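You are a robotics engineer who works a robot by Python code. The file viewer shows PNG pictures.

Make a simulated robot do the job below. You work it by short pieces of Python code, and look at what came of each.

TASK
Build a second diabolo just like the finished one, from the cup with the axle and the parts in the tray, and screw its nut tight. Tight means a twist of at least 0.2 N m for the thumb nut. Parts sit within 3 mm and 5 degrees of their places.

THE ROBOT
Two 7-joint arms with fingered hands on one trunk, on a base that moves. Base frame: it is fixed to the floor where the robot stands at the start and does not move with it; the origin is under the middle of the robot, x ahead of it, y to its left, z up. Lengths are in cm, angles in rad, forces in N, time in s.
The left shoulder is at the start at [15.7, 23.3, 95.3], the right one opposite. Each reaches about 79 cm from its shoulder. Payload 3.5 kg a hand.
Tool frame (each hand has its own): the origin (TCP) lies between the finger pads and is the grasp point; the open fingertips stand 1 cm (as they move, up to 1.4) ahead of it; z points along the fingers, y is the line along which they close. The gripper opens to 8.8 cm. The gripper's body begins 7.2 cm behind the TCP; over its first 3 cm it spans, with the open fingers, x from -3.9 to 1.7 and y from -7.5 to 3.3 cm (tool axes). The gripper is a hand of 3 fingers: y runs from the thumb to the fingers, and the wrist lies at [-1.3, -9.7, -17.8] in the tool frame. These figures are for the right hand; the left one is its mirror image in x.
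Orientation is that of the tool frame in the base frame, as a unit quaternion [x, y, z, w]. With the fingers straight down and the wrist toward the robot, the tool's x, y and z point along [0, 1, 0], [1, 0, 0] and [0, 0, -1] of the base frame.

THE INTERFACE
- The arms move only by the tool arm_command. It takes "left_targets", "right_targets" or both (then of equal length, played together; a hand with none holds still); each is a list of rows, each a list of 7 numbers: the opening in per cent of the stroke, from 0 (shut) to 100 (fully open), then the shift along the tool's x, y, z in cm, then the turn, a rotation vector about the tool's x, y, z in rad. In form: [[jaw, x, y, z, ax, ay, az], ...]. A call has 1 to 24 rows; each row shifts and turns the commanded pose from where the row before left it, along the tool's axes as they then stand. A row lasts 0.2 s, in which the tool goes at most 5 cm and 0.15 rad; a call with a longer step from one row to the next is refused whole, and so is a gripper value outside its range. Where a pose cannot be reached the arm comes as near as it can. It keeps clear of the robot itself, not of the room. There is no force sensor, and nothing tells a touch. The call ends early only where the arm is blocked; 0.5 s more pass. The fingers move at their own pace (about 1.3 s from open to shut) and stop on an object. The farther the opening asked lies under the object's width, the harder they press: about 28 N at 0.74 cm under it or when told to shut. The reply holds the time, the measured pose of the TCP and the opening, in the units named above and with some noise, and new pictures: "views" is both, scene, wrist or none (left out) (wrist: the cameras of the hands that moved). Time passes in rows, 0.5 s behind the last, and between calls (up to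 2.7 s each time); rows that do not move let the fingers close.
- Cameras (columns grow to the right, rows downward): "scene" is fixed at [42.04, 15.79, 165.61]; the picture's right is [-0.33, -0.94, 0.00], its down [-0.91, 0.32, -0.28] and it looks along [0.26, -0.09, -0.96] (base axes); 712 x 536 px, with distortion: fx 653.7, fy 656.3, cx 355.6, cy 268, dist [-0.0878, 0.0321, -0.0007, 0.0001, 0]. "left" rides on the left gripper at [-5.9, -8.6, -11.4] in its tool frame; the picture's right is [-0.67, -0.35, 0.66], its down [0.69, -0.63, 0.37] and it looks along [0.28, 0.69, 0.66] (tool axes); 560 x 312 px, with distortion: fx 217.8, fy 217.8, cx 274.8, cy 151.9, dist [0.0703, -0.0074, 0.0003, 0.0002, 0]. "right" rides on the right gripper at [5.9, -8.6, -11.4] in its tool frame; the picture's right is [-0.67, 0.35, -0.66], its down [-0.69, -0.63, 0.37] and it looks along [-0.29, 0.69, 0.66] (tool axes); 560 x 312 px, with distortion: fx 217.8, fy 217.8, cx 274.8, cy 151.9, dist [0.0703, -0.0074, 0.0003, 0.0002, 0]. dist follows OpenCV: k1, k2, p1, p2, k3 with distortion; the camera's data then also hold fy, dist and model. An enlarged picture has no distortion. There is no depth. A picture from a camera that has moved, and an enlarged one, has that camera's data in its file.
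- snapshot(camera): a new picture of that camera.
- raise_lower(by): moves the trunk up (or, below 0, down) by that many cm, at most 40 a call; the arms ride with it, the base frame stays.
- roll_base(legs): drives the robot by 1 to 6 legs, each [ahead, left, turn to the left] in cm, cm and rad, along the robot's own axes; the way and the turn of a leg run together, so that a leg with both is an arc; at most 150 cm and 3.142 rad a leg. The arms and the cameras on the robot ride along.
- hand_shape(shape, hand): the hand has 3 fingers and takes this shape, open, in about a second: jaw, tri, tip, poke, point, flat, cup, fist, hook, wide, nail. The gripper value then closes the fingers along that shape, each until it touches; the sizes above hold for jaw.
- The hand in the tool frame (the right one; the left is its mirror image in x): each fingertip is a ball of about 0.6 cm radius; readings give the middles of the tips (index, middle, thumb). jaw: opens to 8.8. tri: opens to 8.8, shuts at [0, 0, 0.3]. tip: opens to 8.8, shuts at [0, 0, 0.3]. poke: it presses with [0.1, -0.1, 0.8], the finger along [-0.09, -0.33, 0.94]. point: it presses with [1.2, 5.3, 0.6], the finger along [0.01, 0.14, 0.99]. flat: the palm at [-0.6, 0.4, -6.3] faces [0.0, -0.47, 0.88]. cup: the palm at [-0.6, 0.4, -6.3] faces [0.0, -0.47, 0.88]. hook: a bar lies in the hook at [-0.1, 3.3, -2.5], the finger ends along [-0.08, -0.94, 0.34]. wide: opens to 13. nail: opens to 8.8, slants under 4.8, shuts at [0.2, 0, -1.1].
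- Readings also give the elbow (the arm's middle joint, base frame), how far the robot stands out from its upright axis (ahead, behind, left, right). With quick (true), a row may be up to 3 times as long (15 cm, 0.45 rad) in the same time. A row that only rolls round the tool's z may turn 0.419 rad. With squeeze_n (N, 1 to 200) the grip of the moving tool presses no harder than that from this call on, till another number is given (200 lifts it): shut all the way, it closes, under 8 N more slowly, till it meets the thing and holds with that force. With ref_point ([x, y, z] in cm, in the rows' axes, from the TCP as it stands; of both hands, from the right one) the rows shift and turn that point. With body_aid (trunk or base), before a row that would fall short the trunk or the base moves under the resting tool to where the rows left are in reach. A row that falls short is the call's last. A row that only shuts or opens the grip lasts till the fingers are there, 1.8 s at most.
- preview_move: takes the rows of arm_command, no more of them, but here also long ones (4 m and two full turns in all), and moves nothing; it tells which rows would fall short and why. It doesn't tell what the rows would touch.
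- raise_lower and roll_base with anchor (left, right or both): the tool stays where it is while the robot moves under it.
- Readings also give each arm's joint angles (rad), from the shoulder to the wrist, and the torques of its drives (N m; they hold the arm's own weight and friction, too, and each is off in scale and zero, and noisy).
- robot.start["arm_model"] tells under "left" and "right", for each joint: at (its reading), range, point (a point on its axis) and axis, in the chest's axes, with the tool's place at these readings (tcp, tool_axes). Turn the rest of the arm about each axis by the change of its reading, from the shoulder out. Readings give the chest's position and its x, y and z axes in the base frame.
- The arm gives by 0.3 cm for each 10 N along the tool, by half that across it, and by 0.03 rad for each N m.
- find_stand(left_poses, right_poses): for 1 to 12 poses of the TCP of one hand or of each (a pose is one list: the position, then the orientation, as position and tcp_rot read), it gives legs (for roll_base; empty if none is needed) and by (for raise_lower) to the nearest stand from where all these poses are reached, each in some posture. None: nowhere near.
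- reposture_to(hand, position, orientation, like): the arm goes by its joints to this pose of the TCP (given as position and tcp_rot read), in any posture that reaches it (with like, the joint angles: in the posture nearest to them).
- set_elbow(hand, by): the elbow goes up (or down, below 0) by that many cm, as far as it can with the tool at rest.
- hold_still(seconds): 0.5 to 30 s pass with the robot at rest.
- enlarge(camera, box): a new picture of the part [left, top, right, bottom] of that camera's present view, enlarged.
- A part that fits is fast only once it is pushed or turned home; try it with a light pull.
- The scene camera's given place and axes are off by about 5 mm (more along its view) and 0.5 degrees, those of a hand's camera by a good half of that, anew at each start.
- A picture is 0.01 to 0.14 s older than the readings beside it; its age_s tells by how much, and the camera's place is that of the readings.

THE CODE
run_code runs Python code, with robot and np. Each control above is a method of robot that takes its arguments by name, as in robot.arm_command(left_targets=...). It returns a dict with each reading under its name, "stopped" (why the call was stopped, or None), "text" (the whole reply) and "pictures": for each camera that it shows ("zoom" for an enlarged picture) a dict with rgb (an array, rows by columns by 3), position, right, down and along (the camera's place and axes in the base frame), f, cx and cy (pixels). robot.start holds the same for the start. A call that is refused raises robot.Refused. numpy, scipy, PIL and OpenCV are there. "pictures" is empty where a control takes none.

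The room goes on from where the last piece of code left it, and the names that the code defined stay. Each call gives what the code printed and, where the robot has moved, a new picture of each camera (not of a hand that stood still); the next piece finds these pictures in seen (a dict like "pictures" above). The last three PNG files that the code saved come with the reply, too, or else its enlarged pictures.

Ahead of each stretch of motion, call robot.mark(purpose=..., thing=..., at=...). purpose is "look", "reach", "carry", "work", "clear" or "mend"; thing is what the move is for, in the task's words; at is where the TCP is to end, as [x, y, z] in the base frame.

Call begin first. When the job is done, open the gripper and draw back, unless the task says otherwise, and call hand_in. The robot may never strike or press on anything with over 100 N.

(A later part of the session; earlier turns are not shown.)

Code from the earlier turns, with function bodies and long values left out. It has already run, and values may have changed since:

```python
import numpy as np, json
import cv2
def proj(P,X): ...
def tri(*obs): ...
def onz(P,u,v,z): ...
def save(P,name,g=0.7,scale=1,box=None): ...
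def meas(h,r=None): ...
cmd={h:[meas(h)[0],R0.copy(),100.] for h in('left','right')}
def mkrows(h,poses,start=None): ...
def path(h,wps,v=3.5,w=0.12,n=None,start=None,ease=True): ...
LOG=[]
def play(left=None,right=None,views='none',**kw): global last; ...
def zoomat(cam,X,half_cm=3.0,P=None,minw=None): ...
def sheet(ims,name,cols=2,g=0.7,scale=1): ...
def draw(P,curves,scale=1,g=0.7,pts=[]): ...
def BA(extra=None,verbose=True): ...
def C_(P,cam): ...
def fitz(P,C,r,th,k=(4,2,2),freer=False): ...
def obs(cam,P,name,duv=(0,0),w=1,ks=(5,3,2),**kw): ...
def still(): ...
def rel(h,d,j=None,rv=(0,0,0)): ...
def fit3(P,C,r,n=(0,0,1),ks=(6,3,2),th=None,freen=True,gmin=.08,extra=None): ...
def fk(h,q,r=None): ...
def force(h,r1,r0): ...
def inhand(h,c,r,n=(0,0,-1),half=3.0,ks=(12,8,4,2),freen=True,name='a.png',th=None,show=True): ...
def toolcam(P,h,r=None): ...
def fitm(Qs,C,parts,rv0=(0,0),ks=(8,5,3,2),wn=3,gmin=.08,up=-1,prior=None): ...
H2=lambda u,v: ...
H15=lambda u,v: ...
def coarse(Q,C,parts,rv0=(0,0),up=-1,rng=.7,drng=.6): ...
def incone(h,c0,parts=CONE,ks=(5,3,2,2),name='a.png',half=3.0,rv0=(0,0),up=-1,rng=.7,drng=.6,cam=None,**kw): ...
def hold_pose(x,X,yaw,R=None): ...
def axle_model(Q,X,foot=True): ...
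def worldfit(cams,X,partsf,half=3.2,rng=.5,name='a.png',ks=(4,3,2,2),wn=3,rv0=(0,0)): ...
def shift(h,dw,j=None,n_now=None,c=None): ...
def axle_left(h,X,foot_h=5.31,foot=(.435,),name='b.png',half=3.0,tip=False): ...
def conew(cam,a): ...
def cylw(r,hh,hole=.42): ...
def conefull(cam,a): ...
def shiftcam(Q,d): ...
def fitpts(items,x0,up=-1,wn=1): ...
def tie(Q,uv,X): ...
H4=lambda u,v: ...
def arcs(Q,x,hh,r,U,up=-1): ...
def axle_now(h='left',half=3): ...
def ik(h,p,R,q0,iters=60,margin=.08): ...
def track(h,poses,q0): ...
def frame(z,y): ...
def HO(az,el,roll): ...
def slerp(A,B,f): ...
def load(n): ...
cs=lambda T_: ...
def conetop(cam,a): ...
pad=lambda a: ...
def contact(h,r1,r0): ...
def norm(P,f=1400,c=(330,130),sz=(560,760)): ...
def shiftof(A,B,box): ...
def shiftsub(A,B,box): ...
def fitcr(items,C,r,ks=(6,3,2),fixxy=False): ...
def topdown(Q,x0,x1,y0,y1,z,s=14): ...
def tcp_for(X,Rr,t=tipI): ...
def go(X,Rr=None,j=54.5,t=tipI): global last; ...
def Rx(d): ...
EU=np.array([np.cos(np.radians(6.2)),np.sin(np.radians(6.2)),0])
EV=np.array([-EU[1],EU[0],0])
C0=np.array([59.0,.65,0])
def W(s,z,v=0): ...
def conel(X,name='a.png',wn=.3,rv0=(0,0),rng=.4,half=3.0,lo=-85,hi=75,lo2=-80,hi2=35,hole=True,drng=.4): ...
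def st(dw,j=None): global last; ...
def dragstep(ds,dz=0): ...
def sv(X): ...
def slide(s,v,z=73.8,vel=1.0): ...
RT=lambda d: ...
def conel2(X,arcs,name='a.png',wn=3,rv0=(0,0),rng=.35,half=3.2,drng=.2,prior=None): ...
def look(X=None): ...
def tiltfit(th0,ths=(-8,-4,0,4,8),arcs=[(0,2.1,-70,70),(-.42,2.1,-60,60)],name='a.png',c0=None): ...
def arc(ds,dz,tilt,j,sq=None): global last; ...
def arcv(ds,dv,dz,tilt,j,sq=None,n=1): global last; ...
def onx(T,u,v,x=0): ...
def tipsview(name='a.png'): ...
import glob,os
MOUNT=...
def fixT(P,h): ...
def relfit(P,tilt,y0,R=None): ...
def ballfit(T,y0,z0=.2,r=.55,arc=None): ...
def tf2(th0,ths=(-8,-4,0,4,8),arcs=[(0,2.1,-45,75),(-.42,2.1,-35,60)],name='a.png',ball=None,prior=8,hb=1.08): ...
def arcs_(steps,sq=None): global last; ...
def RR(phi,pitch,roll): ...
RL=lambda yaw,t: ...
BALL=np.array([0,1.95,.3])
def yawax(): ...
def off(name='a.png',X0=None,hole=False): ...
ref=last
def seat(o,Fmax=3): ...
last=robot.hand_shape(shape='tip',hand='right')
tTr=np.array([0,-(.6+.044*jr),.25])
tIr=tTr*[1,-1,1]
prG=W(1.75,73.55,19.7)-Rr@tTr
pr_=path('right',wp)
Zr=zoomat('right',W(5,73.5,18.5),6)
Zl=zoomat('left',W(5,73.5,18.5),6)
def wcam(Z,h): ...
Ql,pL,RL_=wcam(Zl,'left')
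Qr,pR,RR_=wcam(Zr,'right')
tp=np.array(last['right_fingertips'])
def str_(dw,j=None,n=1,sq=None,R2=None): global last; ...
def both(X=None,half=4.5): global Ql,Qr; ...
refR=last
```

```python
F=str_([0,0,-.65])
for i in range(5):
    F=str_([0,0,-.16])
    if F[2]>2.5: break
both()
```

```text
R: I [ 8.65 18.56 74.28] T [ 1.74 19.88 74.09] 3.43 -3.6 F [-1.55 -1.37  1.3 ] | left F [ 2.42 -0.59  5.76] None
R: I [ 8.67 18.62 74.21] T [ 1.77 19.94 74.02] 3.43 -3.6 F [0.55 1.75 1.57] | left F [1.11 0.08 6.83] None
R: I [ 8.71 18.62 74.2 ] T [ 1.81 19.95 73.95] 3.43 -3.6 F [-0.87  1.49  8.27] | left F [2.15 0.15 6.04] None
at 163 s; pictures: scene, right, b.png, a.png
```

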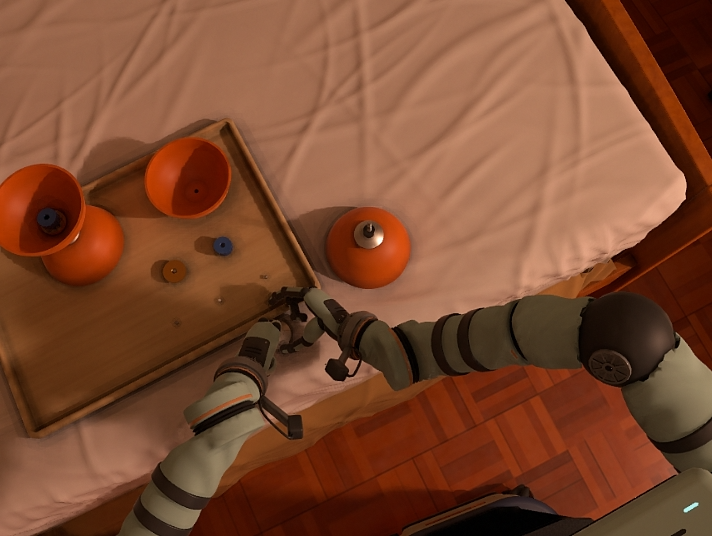

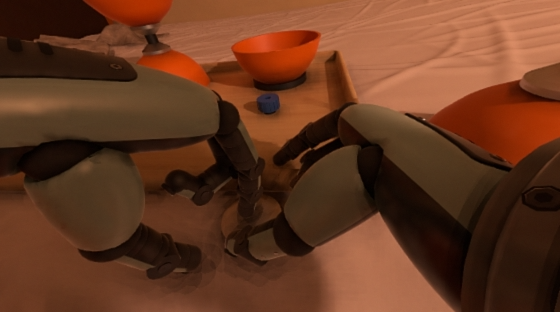

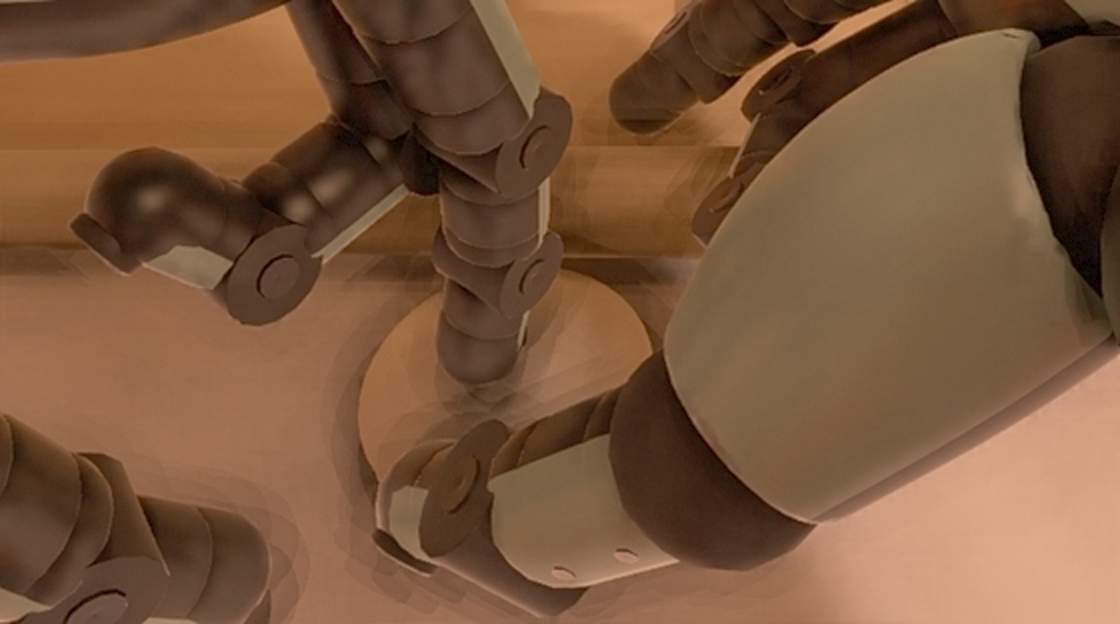

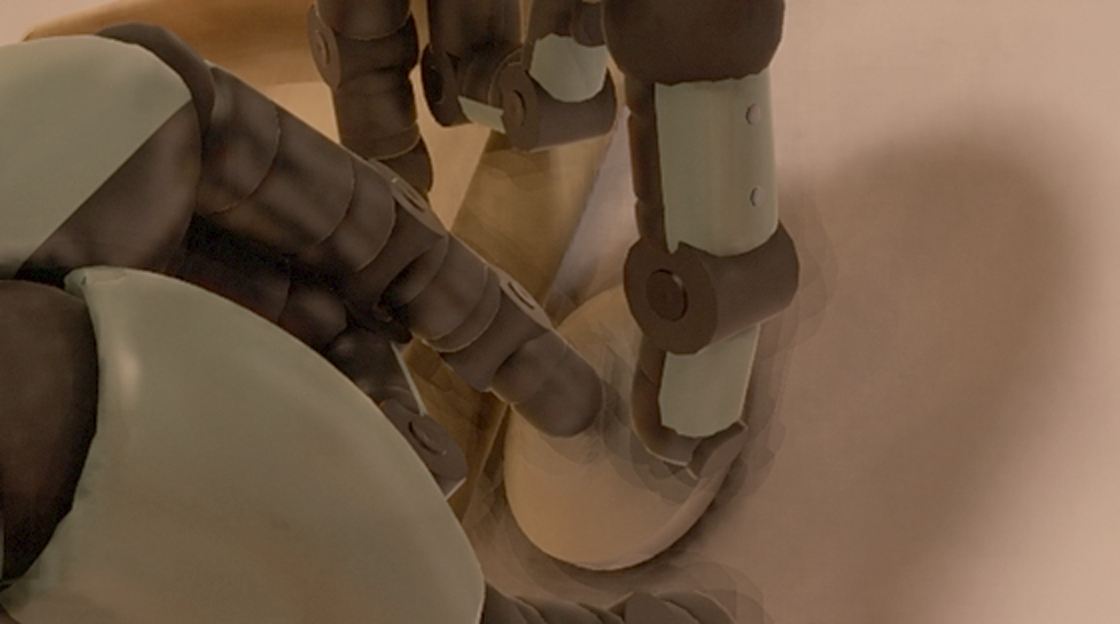

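```python
contact('right',last,refR)
for nme,a,b in[('mid DIP cap',(515,103),(722,208)),('mid PIP cap',(432,82),(775,82)),('thumb cap',(667,294),(462,486)),('R thumb',(685,410),(430,492)),('L index',(562,395),(478,343))]:
    X,e=tri((Ql,a[0]/2,a[1]/2),(Qr,b[0]/2,b[1]/2));p,R=meas('right');print(nme,sv(X),e,'tool',R.T@(X-p))
T=fixT(load(sorted(glob.glob('pics/*zoom.png'),key=os.path.getmtime)[-2][5:-4]),'right');b=onx(T,644/2,100/2,0.1);print(b,sv(p+R@b))
```

```text
dt [-3.58 -1.51 -2.81  1.88  0.71  1.12 -0.07] F tool [ 5.89 -1.56 -3.59] M tool [-0.28  0.36 -0.41] sd [0.85 1.03 0.92 0.15 0.11 0.09] lever cm x,y 10.148982146188503 7.727584176822528
mid DIP cap [ 5.19 16.71 75.68] [0.16, 0.16] tool [-0.26  0.39 -2.71]
mid PIP cap [ 8.03 16.21 75.43] [0.15, 0.15] tool [-0.51  3.26 -2.46]
thumb cap [ 1.19 19.   75.52] [0.1, 0.1] tool [ 0.62 -3.97 -1.52]
R thumb [ 1.93 19.96 73.9 ] [0.04, 0.04] tool [-0.03 -3.49  0.33]
L index [ 4.4  20.16 73.61] [0.1, 0.1] tool [ 0.06 -1.12  1.08]
[ 0.1  -0.47 -5.06] [ 3.97 15.25 77.35]
at 163 s; pictures: none, as the robot has not moved
```

```python
K=np.array([-1.8,3.26,-2.2])
p,R,j=cmd['right'];Rr=RR(78,43,4);ps=(p+R@K-Rr@K+[0,0,.2],Rr,j)
print(sv(ps[0]+Rr@tTr)-sv(p+R@tTr),sv(ps[0]+Rr@tIr)-sv(p+R@tIr))
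last=robot.arm_command(right_targets=mkrows('right',path('right',[ps],n=2,ease=False)));LOG.append(last);cmd['right']=list(ps)
F=str_(EU*(-.15))
both()
contact('right',last,refR)
```

```text
[-0.09 -0.19 -0.28] [-0.07 -0.   -0.11]
R: I [ 8.51 18.63 73.84] T [ 1.71 19.86 73.52] 3.43 -3.49 F [1.18 0.19 3.71] | left F [ 0.54 -2.37  5.65] None
dt [-2.14 -0.88 -0.57  1.27  0.14  0.68 -0.11] F tool [ 1.95  0.32 -2.4 ] M tool [-0.29  0.27 -0.16] sd [0.87 1.04 0.91 0.16 0.12 0.09] lever cm x,y 11.054641448207596 12.112348448148692
at 165 s; pictures: scene, right, b.png, a.png
```

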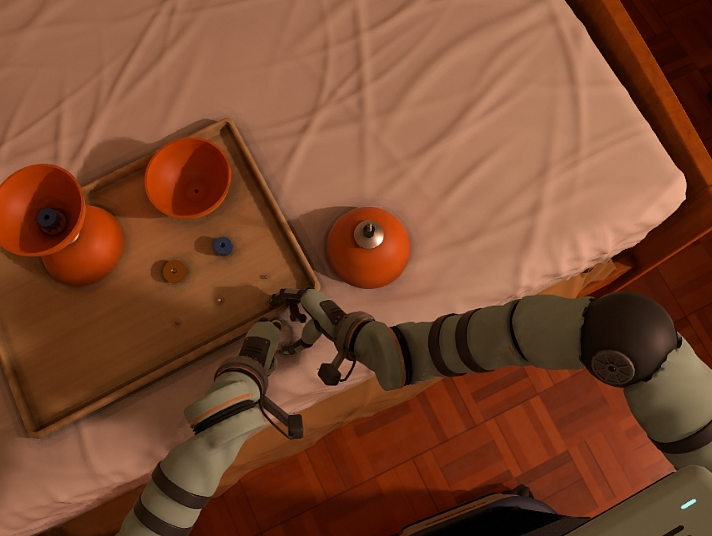

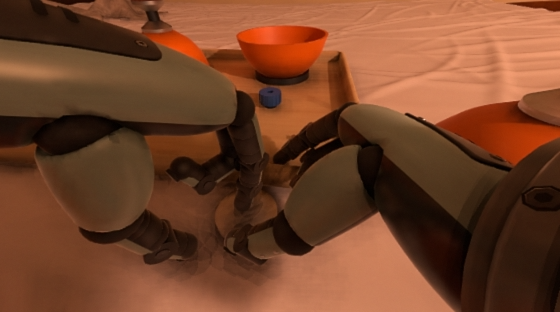

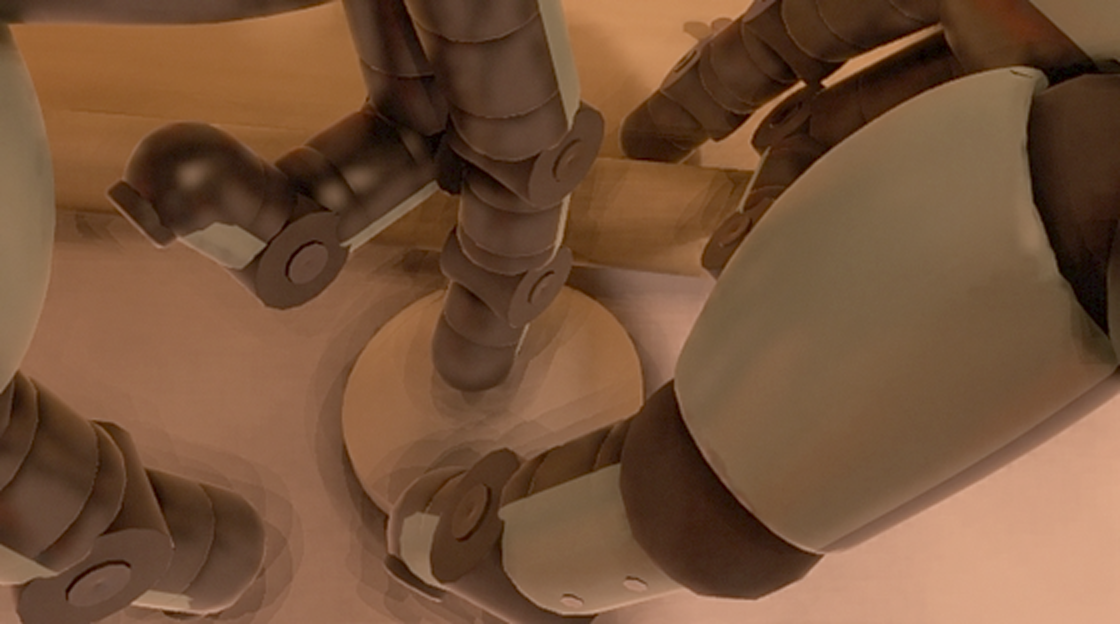

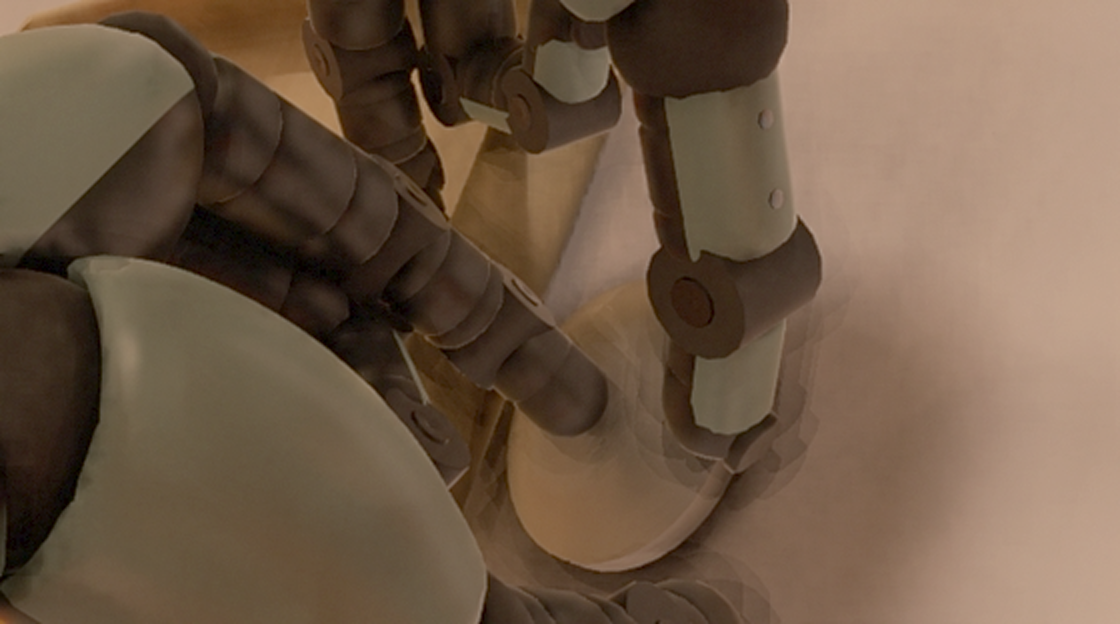

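```python
for nme,a,b in[('R thumb',(718,402),(440,520)),('L index',(566,396),(473,350))]:
    X,e=tri((Ql,a[0]/2,a[1]/2),(Qr,b[0]/2,b[1]/2));print(nme,sv(X),e)
def stl(dw):
    global last
    ps=shift('left',dw);last=robot.arm_command(left_targets=mkrows('left',[ps]));LOG.append(last);cmd['left']=list(ps)
    p,R=meas('left');F=sv(force('left',last,ref)[0]+C0);pr,Rr_=meas('right')
    print('L: I',sv(p+R@BALL),'F',F,'| right T',sv(pr+Rr_@tTr),'F',sv(force('right',last,refR)[0]+C0),last['stopped']);return F
for d in (.4,.3,.25):
    F=stl(EU*d+EV*.02)
    if F[0]<-7.5: break
both()
```

```text
R thumb [ 1.66 19.71 73.7 ] [0.1, 0.1]
L index [ 4.23 20.15 73.67] [0.17, 0.17]
L: I [ 4.65 20.03 73.85] F [-0.16 -1.01  4.04] | right T [ 1.68 19.75 73.49] F [-0.37 -1.69  4.41] None
L: I [ 4.75 20.07 73.91] F [-4.67  0.11  5.69] | right T [ 1.64 19.72 73.54] F [ 0.23 -1.02  4.06] None
L: I [ 4.91 20.12 73.8 ] F [-5.77 -1.76  4.62] | right T [ 1.63 19.73 73.53] F [-1.26 -1.59  4.47] None
at 167 s; pictures: scene, left, b.png, a.png
```

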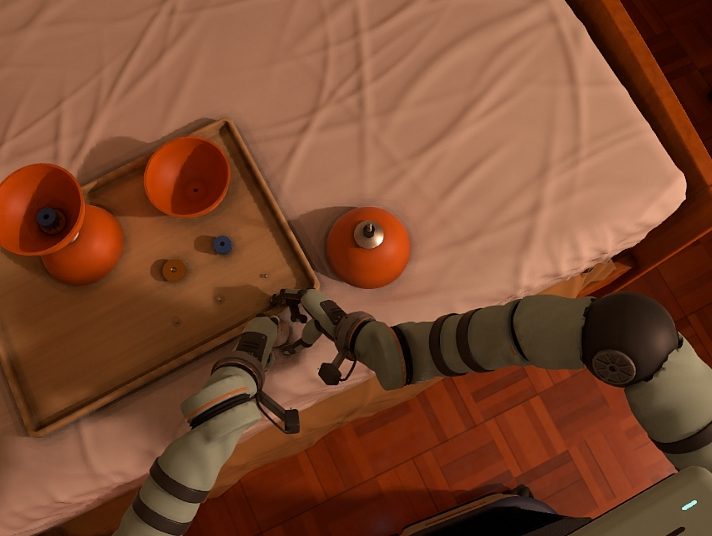

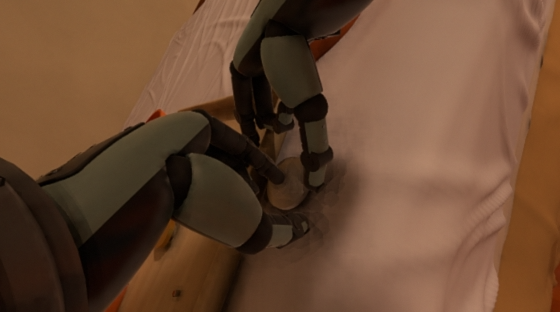

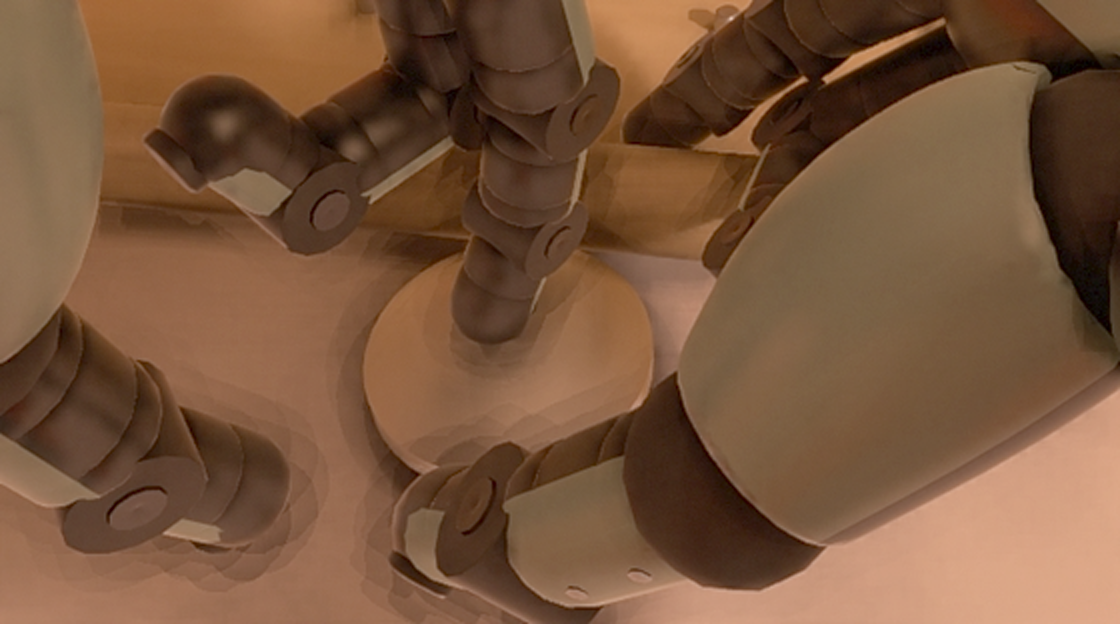

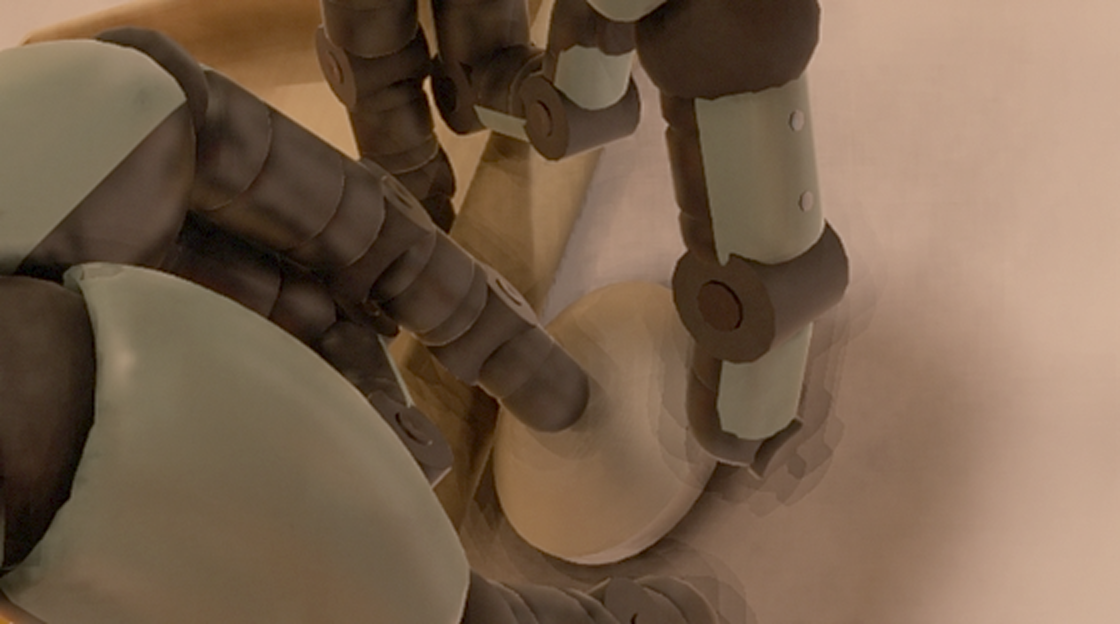

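```python
F=str_([0,0,0],60)
tTr=np.array([0,-(.6+.044*60),.25])
for d in (.22,.22,.22):
    F=stl(EU*d+EV*.03)
    if F[0]<-8.5: break
both()
```

```text
R: I [ 8.47 18.75 73.78] T [ 2.18 19.81 73.61] 3.31 -3.06 F [1.59 0.7  2.23] | left F [-7.6  -2.09  5.23] None
L: I [ 5.06 20.25 74.  ] F [-9.54 -3.16  5.16] | right T [ 2.01 19.72 73.6 ] F [1.61 0.83 4.79] None
at 168 s; pictures: scene, b.png, a.png
```

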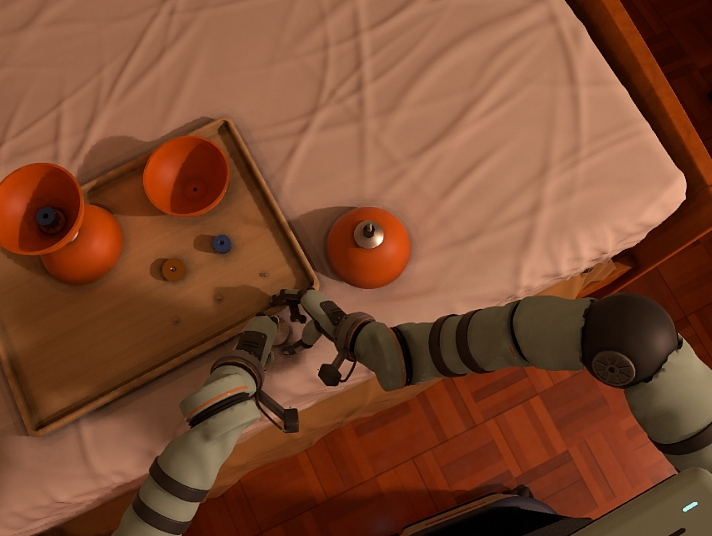

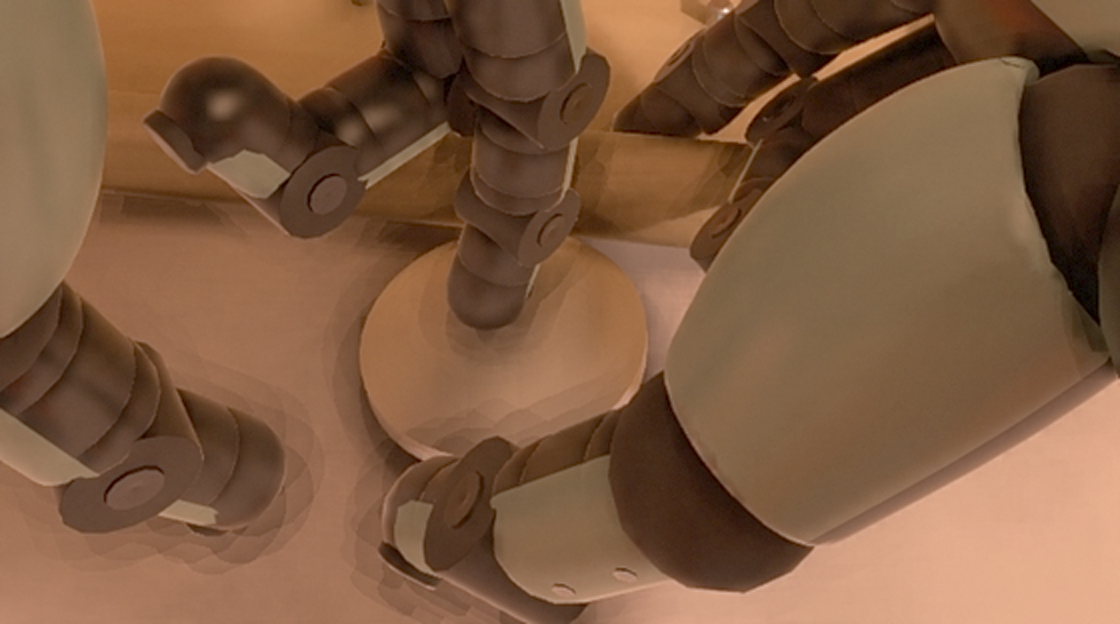

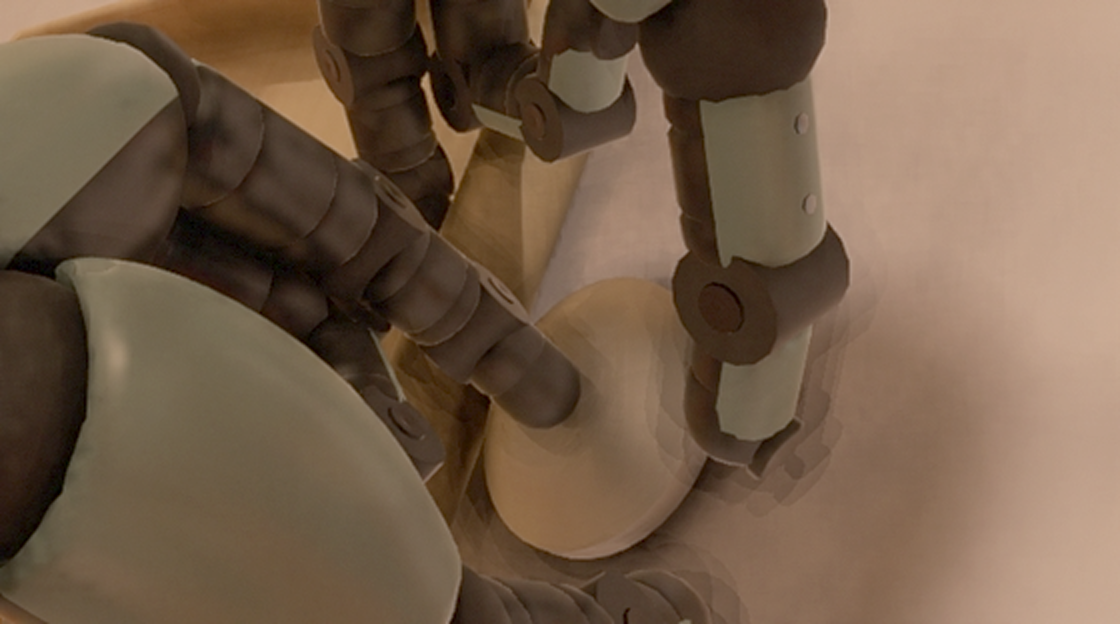

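```python
def snap2():
    X=W(4.6,73.8,19.6);a=zoomat('left',X,3.8);b=zoomat('right',X,3.8)
    return [(255*(q['rgb']/255.)**.5).astype(np.uint8) for q in (a,b)]
tl=[]
for d,v,z in[(.1,-.12,.16),(.16,-.03,.18)]:
    F=stl(EU*d+EV*v+[0,0,z]);tl+=snap2()
sheet(tl,'a.png',2,1)
```

```text
L: I [ 5.22 20.11 73.91] F [-9.52 -1.74  4.87] | right T [ 1.87 19.66 73.48] F [3.7  0.48 2.86] None
L: I [ 5.53 20.09 74.02] F [-10.81  -0.53   3.72] | right T [ 1.99 19.71 73.56] F [6.02 0.88 2.22] None
at 170 s; pictures: scene, left, a.png
```

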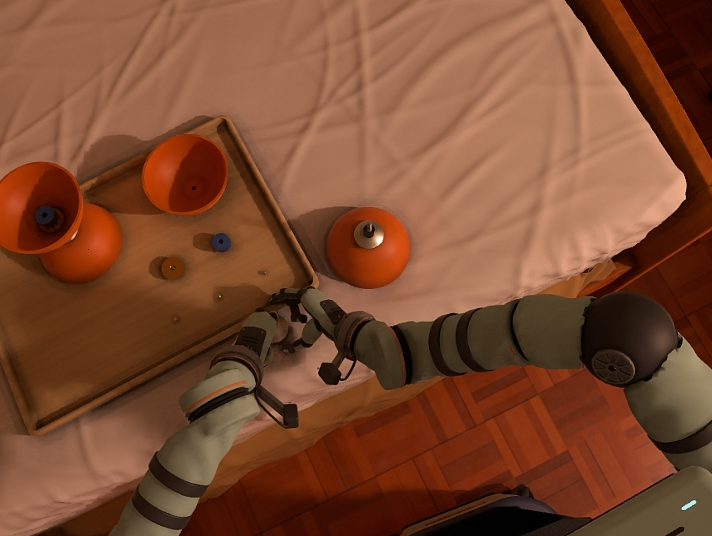

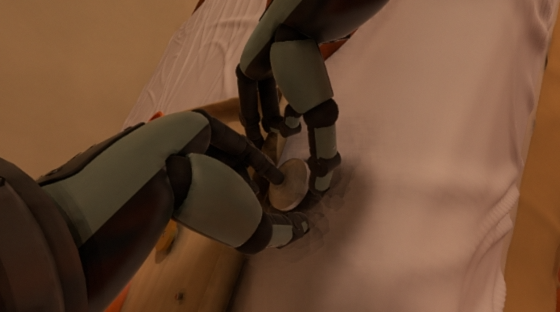

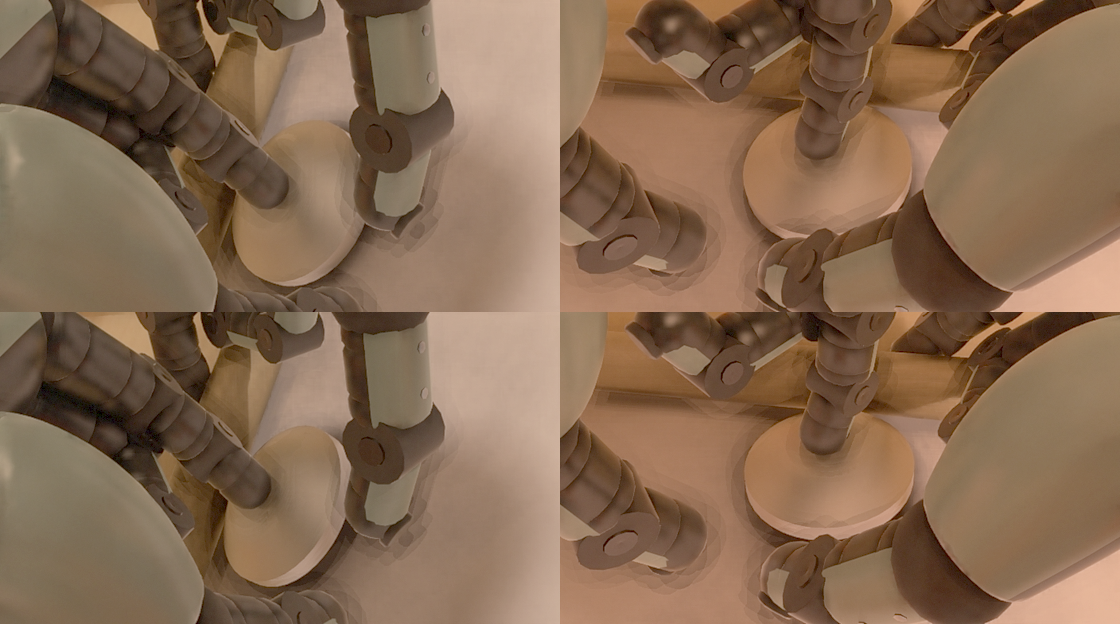

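```python
tl=[]
for d,v,z in[(.14,0,.2),(.17,0,.19)]:
    F=stl(EU*d+EV*v+[0,0,z]);tl+=snap2()
    if F[0]>-3: break
else:
    yr=cmd['right'][1][:,1]*[1,1,0]
    F=str_(yr*.65+EV*.15,46,n=2);tTr=np.array([0,-(.6+.044*46),.25]);tl+=snap2()
sheet(tl,'a.png',2,1)
```

```text
L: I [ 5.46 20.05 74.27] F [-10.66  -1.42   4.25] | right T [ 2.01 19.73 73.58] F [6.64 1.32 3.11] None
L: I [ 5.75 20.1  74.56] F [-7.16 -0.42  3.9 ] | right T [ 2.08 19.59 73.55] F [7.73 1.45 2.81] None
R: I [ 8.14 18.83 73.99] T [ 4.5  19.67 74.12] 2.23 -1.49 F [8.04 0.94 3.11] | left F [ 1.34 -1.19 -0.47] None
at 173 s; pictures: scene, right, left, a.png
```

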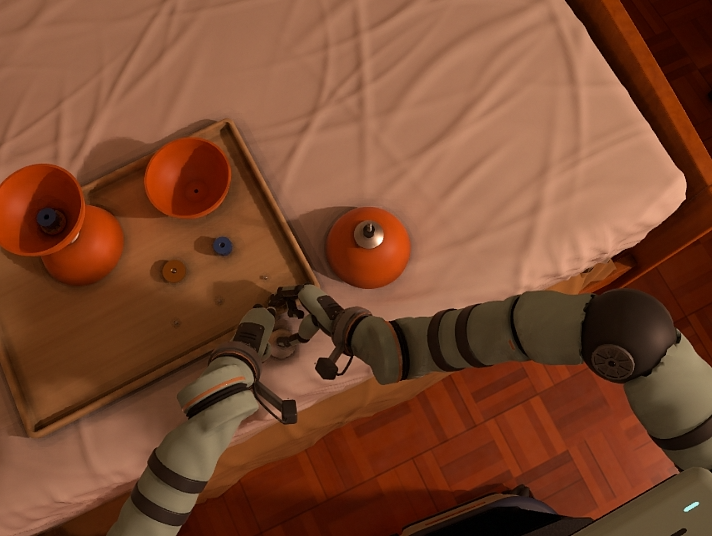

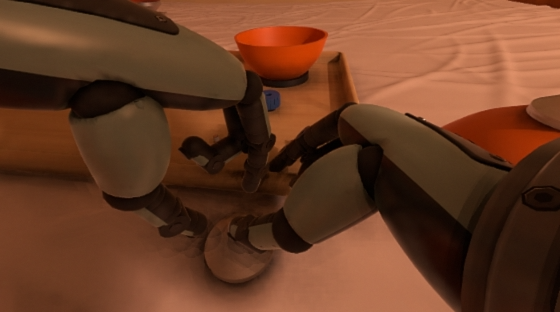

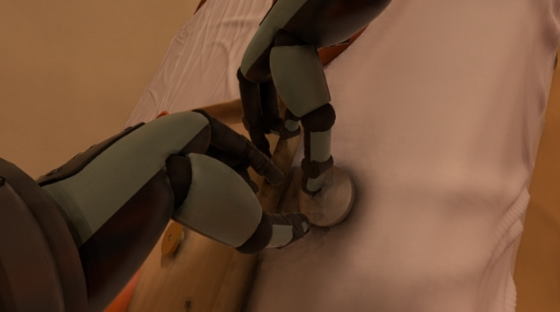

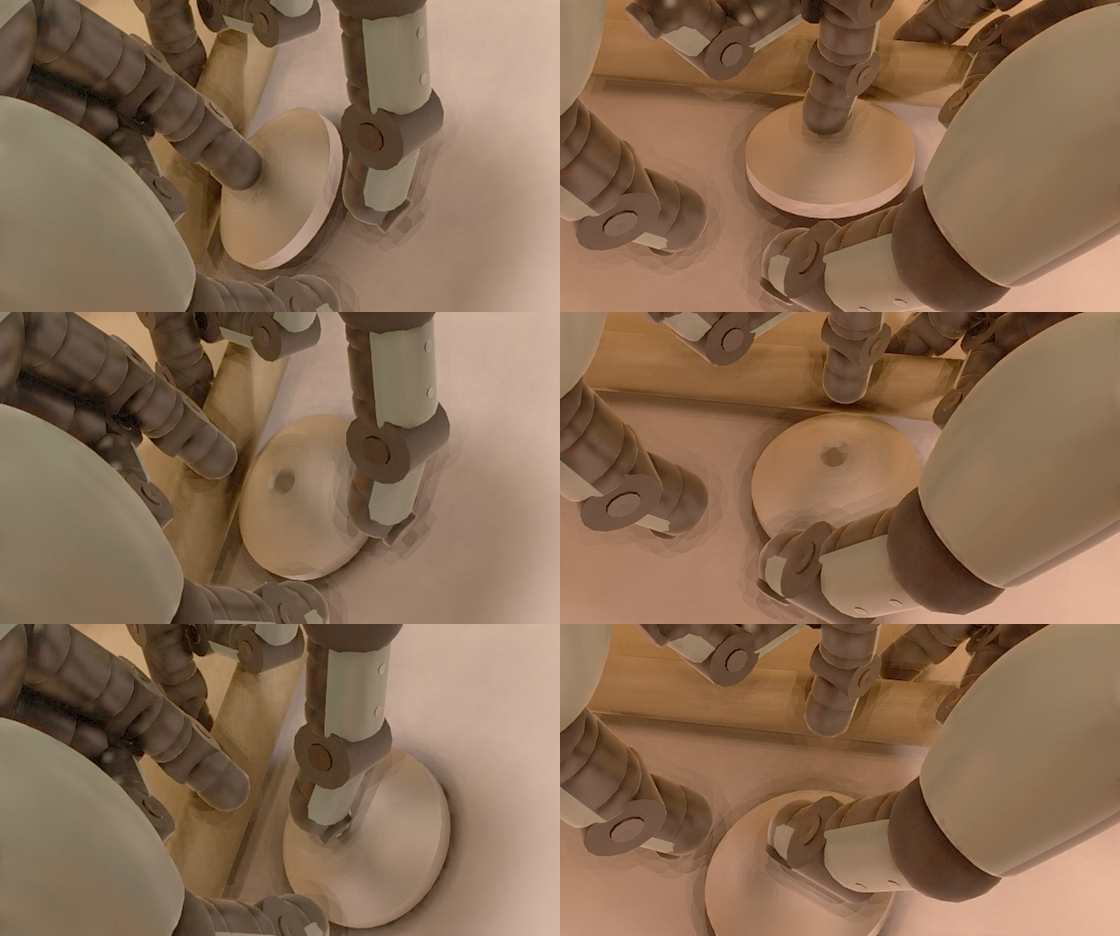

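```python
print(last['right_finger_gap'],last['right_fingertips'])
zs=sorted(glob.glob('pics/*zoom.png'),key=lambda f:int(os.path.basename(f).split('_')[0]))[-10:];print(zs)
def wcam2(Z,h,r):
    T=fixT(Z,h);p,R=meas(h,r);p2=np.array(Z['position'])-R@MOUNT[h][0];p=(p+p2)/2
    Q=dict(T);Q.update(position=p+R@T['position'],right=R@T['right'],down=R@T['down'],along=R@T['along']);return Q,p,R
tl=[]
for k,(i,r,th0) in enumerate([(0,LOG[-5],3),(2,LOG[-4],10),(4,LOG[-3],16)]):
    Qa,pl_,Rl_=wcam2(load(zs[i][5:-4]),'left',r);Qb,pr_,Rr_=wcam2(load(zs[i+1][5:-4]),'right',r)
    for Q,arcs in ((Qb,[(0,2.1,-100,70),(-.42,2.1,-60,55)]),):
        th=np.radians(th0);n0=EU*np.sin(th)+np.array([0,0,np.cos(th)]);X=pl_+Rl_@BALL-n0*1.05+EU*.0;rv=np.cross([0,0,1],EU)*th
        d=Q['position']-X;a=np.degrees(np.arctan2(d[1],d[0]));parts=[(0,h,r_,a+a0,a+a1,1) for h,r_,a0,a1 in arcs]
        c=coarse(Q,X,parts,up=1,rng=.6,drng=.4,rv0=rv[:2]);x,n,cv_=fitm([Q],c,parts,ks=(4,3,2,2),up=1,wn=1,rv0=rv[:2])
        e=-(EU-n*(n@EU));e/=np.linalg.norm(e);ed=x[:3]-.42*n+2.1*e
        print(' tilt',np.degrees(np.arctan2(n@EU,n[2])).round(1),'centre',sv(x[:3]),'edge',sv(ed),'low',sv(x[:3]-.42*n-2.1*e),'thumb reading',sv(pr_+Rr_@np.array(r['right_fingertips'][2])),r['right_fingertips'])
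        im=draw(Q,cv_[0],1,.55);t=pr_+Rr_@np.array([.1,-3.3,.2]);u,v=proj(Q,t);cv2.circle(im,(int(u),int(v)),int(.58*Q['f']/((t-Q['position'])@Q['along'])),(0,255,255),1);tl.append(im)
        im=draw(Qa,cv_[0],1,.55);u,v=proj(Qa,t);cv2.circle(im,(int(u),int(v)),int(.58*Qa['f']/((t-Qa['position'])@Qa['along'])),(0,255,255),1);tl.append(im)
sheet(tl,'c.png',2,1)
both(W(3.5,73.5,19.5),5)
```

```text
3.33 [[0.14, 2.23, 0.24], [-0.76, -0.26, -4.24], [0.52, -1.49, 0.19]]
['pics/734_zoom.png', 'pics/736_zoom.png', 'pics/739_zoom.png', 'pics/741_zoom.png', 'pics/745_zoom.png', 'pics/747_zoom.png', 'pics/750_zoom.png', 'pics/752_zoom.png', 'pics/755_zoom.png', 'pics/757_zoom.png']
centre [61.81 20.84 72.99] tilt deg about x,y [-0.94 -0.61] res 0.28 inl 82 / 137 sd [0.02 0.02 0.05] [0.43 0.52]
 tilt -0.5 centre [ 4.98 19.77 72.99] edge [ 2.88 19.77 72.55] low [ 7.08 19.77 72.59] thumb reading [ 1.74 19.73 73.48] [[-0.02, 3.52, 0.34], [-0.74, -0.29, -3.97], [0.01, -3.49, 0.38]]
centre [62.04 20.83 73.28] tilt deg about x,y [0.47 6.53] res 0.01 inl 122 / 144 sd [0.02 0.01 0.04] [0.23 0.44]
 tilt 6.4 centre [ 5.2  19.74 73.28] edge [ 3.06 19.74 73.1 ] low [ 7.24 19.75 72.62] thumb reading [ 1.96 19.66 73.6 ] [[-0.02, 3.52, 0.34], [-0.67, -0.42, -4.04], [0.02, -3.31, 0.3]]
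centre [62.1  20.84 73.39] tilt deg about x,y [ 0.55 11.61] res 0.01 inl 142 / 147 sd [0.02 0.02 0.04] [0.19 0.39]
 tilt 11.5 centre [ 5.26 19.74 73.39] edge [ 3.12 19.74 73.4 ] low [ 7.24 19.76 72.56] thumb reading [ 1.98 19.68 73.62] [[-0.02, 3.52, 0.34], [-0.73, -0.35, -3.94], [0.02, -3.31, 0.3]]
at 173 s; pictures: c.png, b.png, a.png
```

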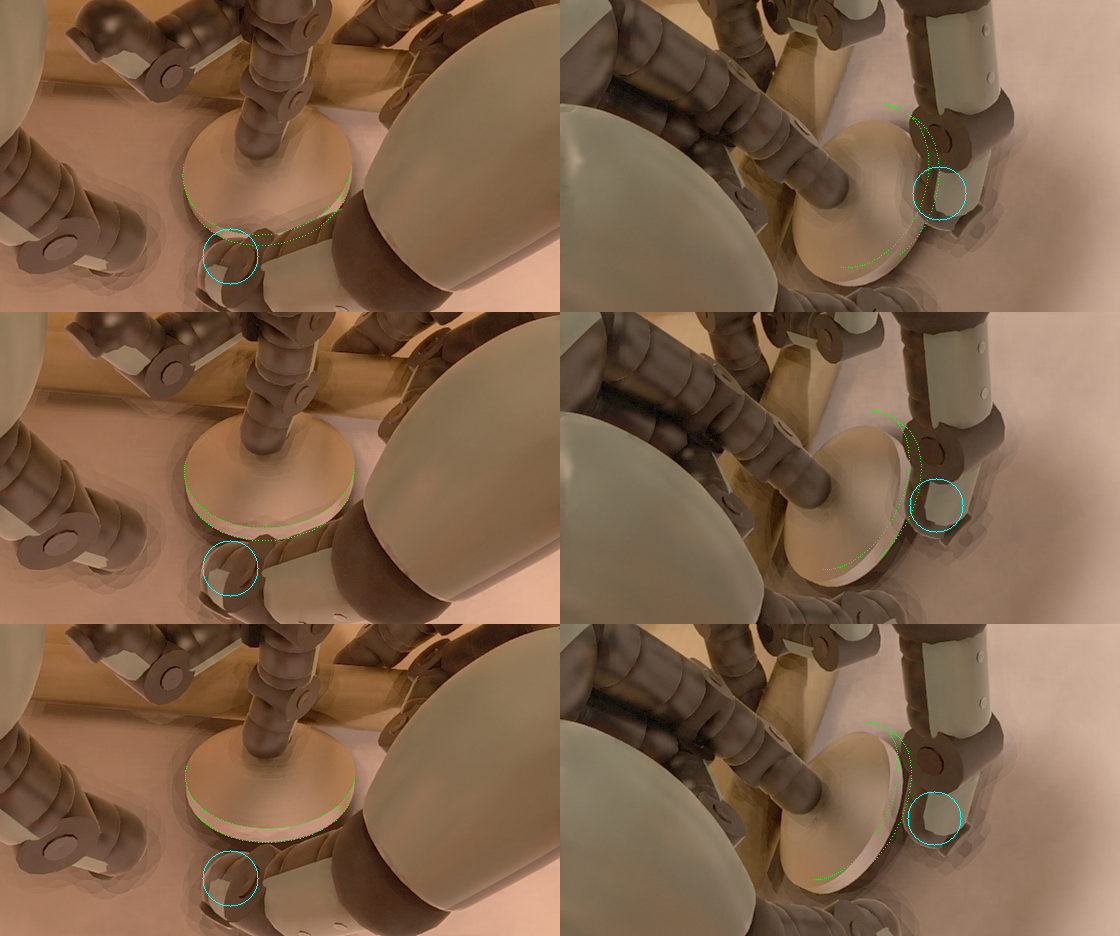

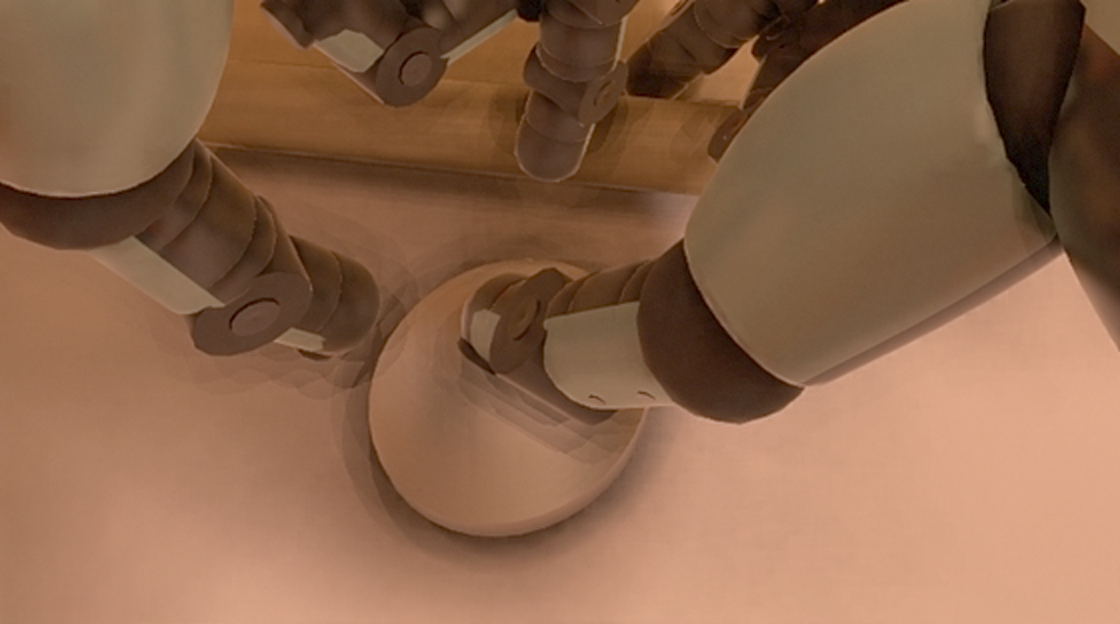

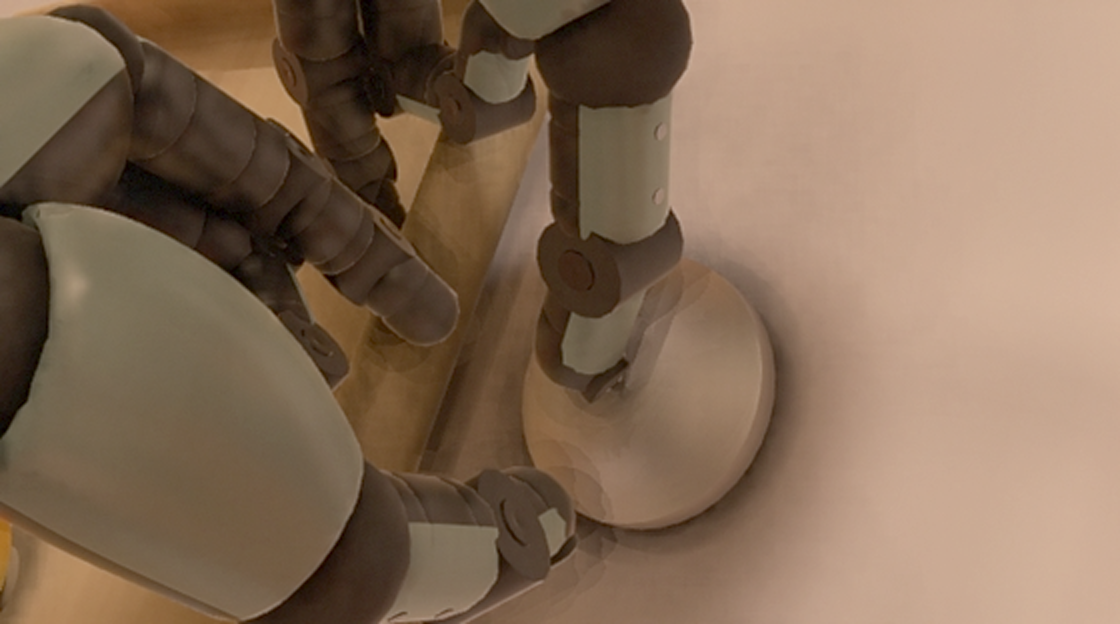

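```python
play(right=[shift('right',[0,0,.9],46),shift('right',EU*.2+[0,0,1.8],54),shift('right',EU*.2+[0,0,2.1],54)])
refR=last
x,n=conel(W(2.9,72.8,19.8),hole=True,lo=-60,hi=75,lo2=-60,hi2=50,wn=1000,rng=.9,name='c.png')
both(W(4,74,19.5),5)
```

```text
right p [62.96 20.42 75.63] err [ 0.03  0.11 -0.05] rot err deg [ 0.11 -0.01 -0.15] gap 4.98 
  tips [[-0.1, 3.04, 0.3], [-0.69, -0.34, -3.93], [0.01, -3.03, 0.24]] 
  q [2.44, 0.225, -2.241, 1.445, 0.499, -0.562, -2.808] elbow [41.73, -12.44, 106.05]
centre [59.16 20.26 72.81] tilt deg about x,y [ 0. -0.] res 0.18 inl 169 / 209 sd [0.01 0.   0.01] [0.03 0.03]
  s,v 2.280169970247484 19.478717690974868 tilt inward-up deg 0.0046321730772691215
at 174 s; pictures: scene, right, c.png, b.png, a.png
```

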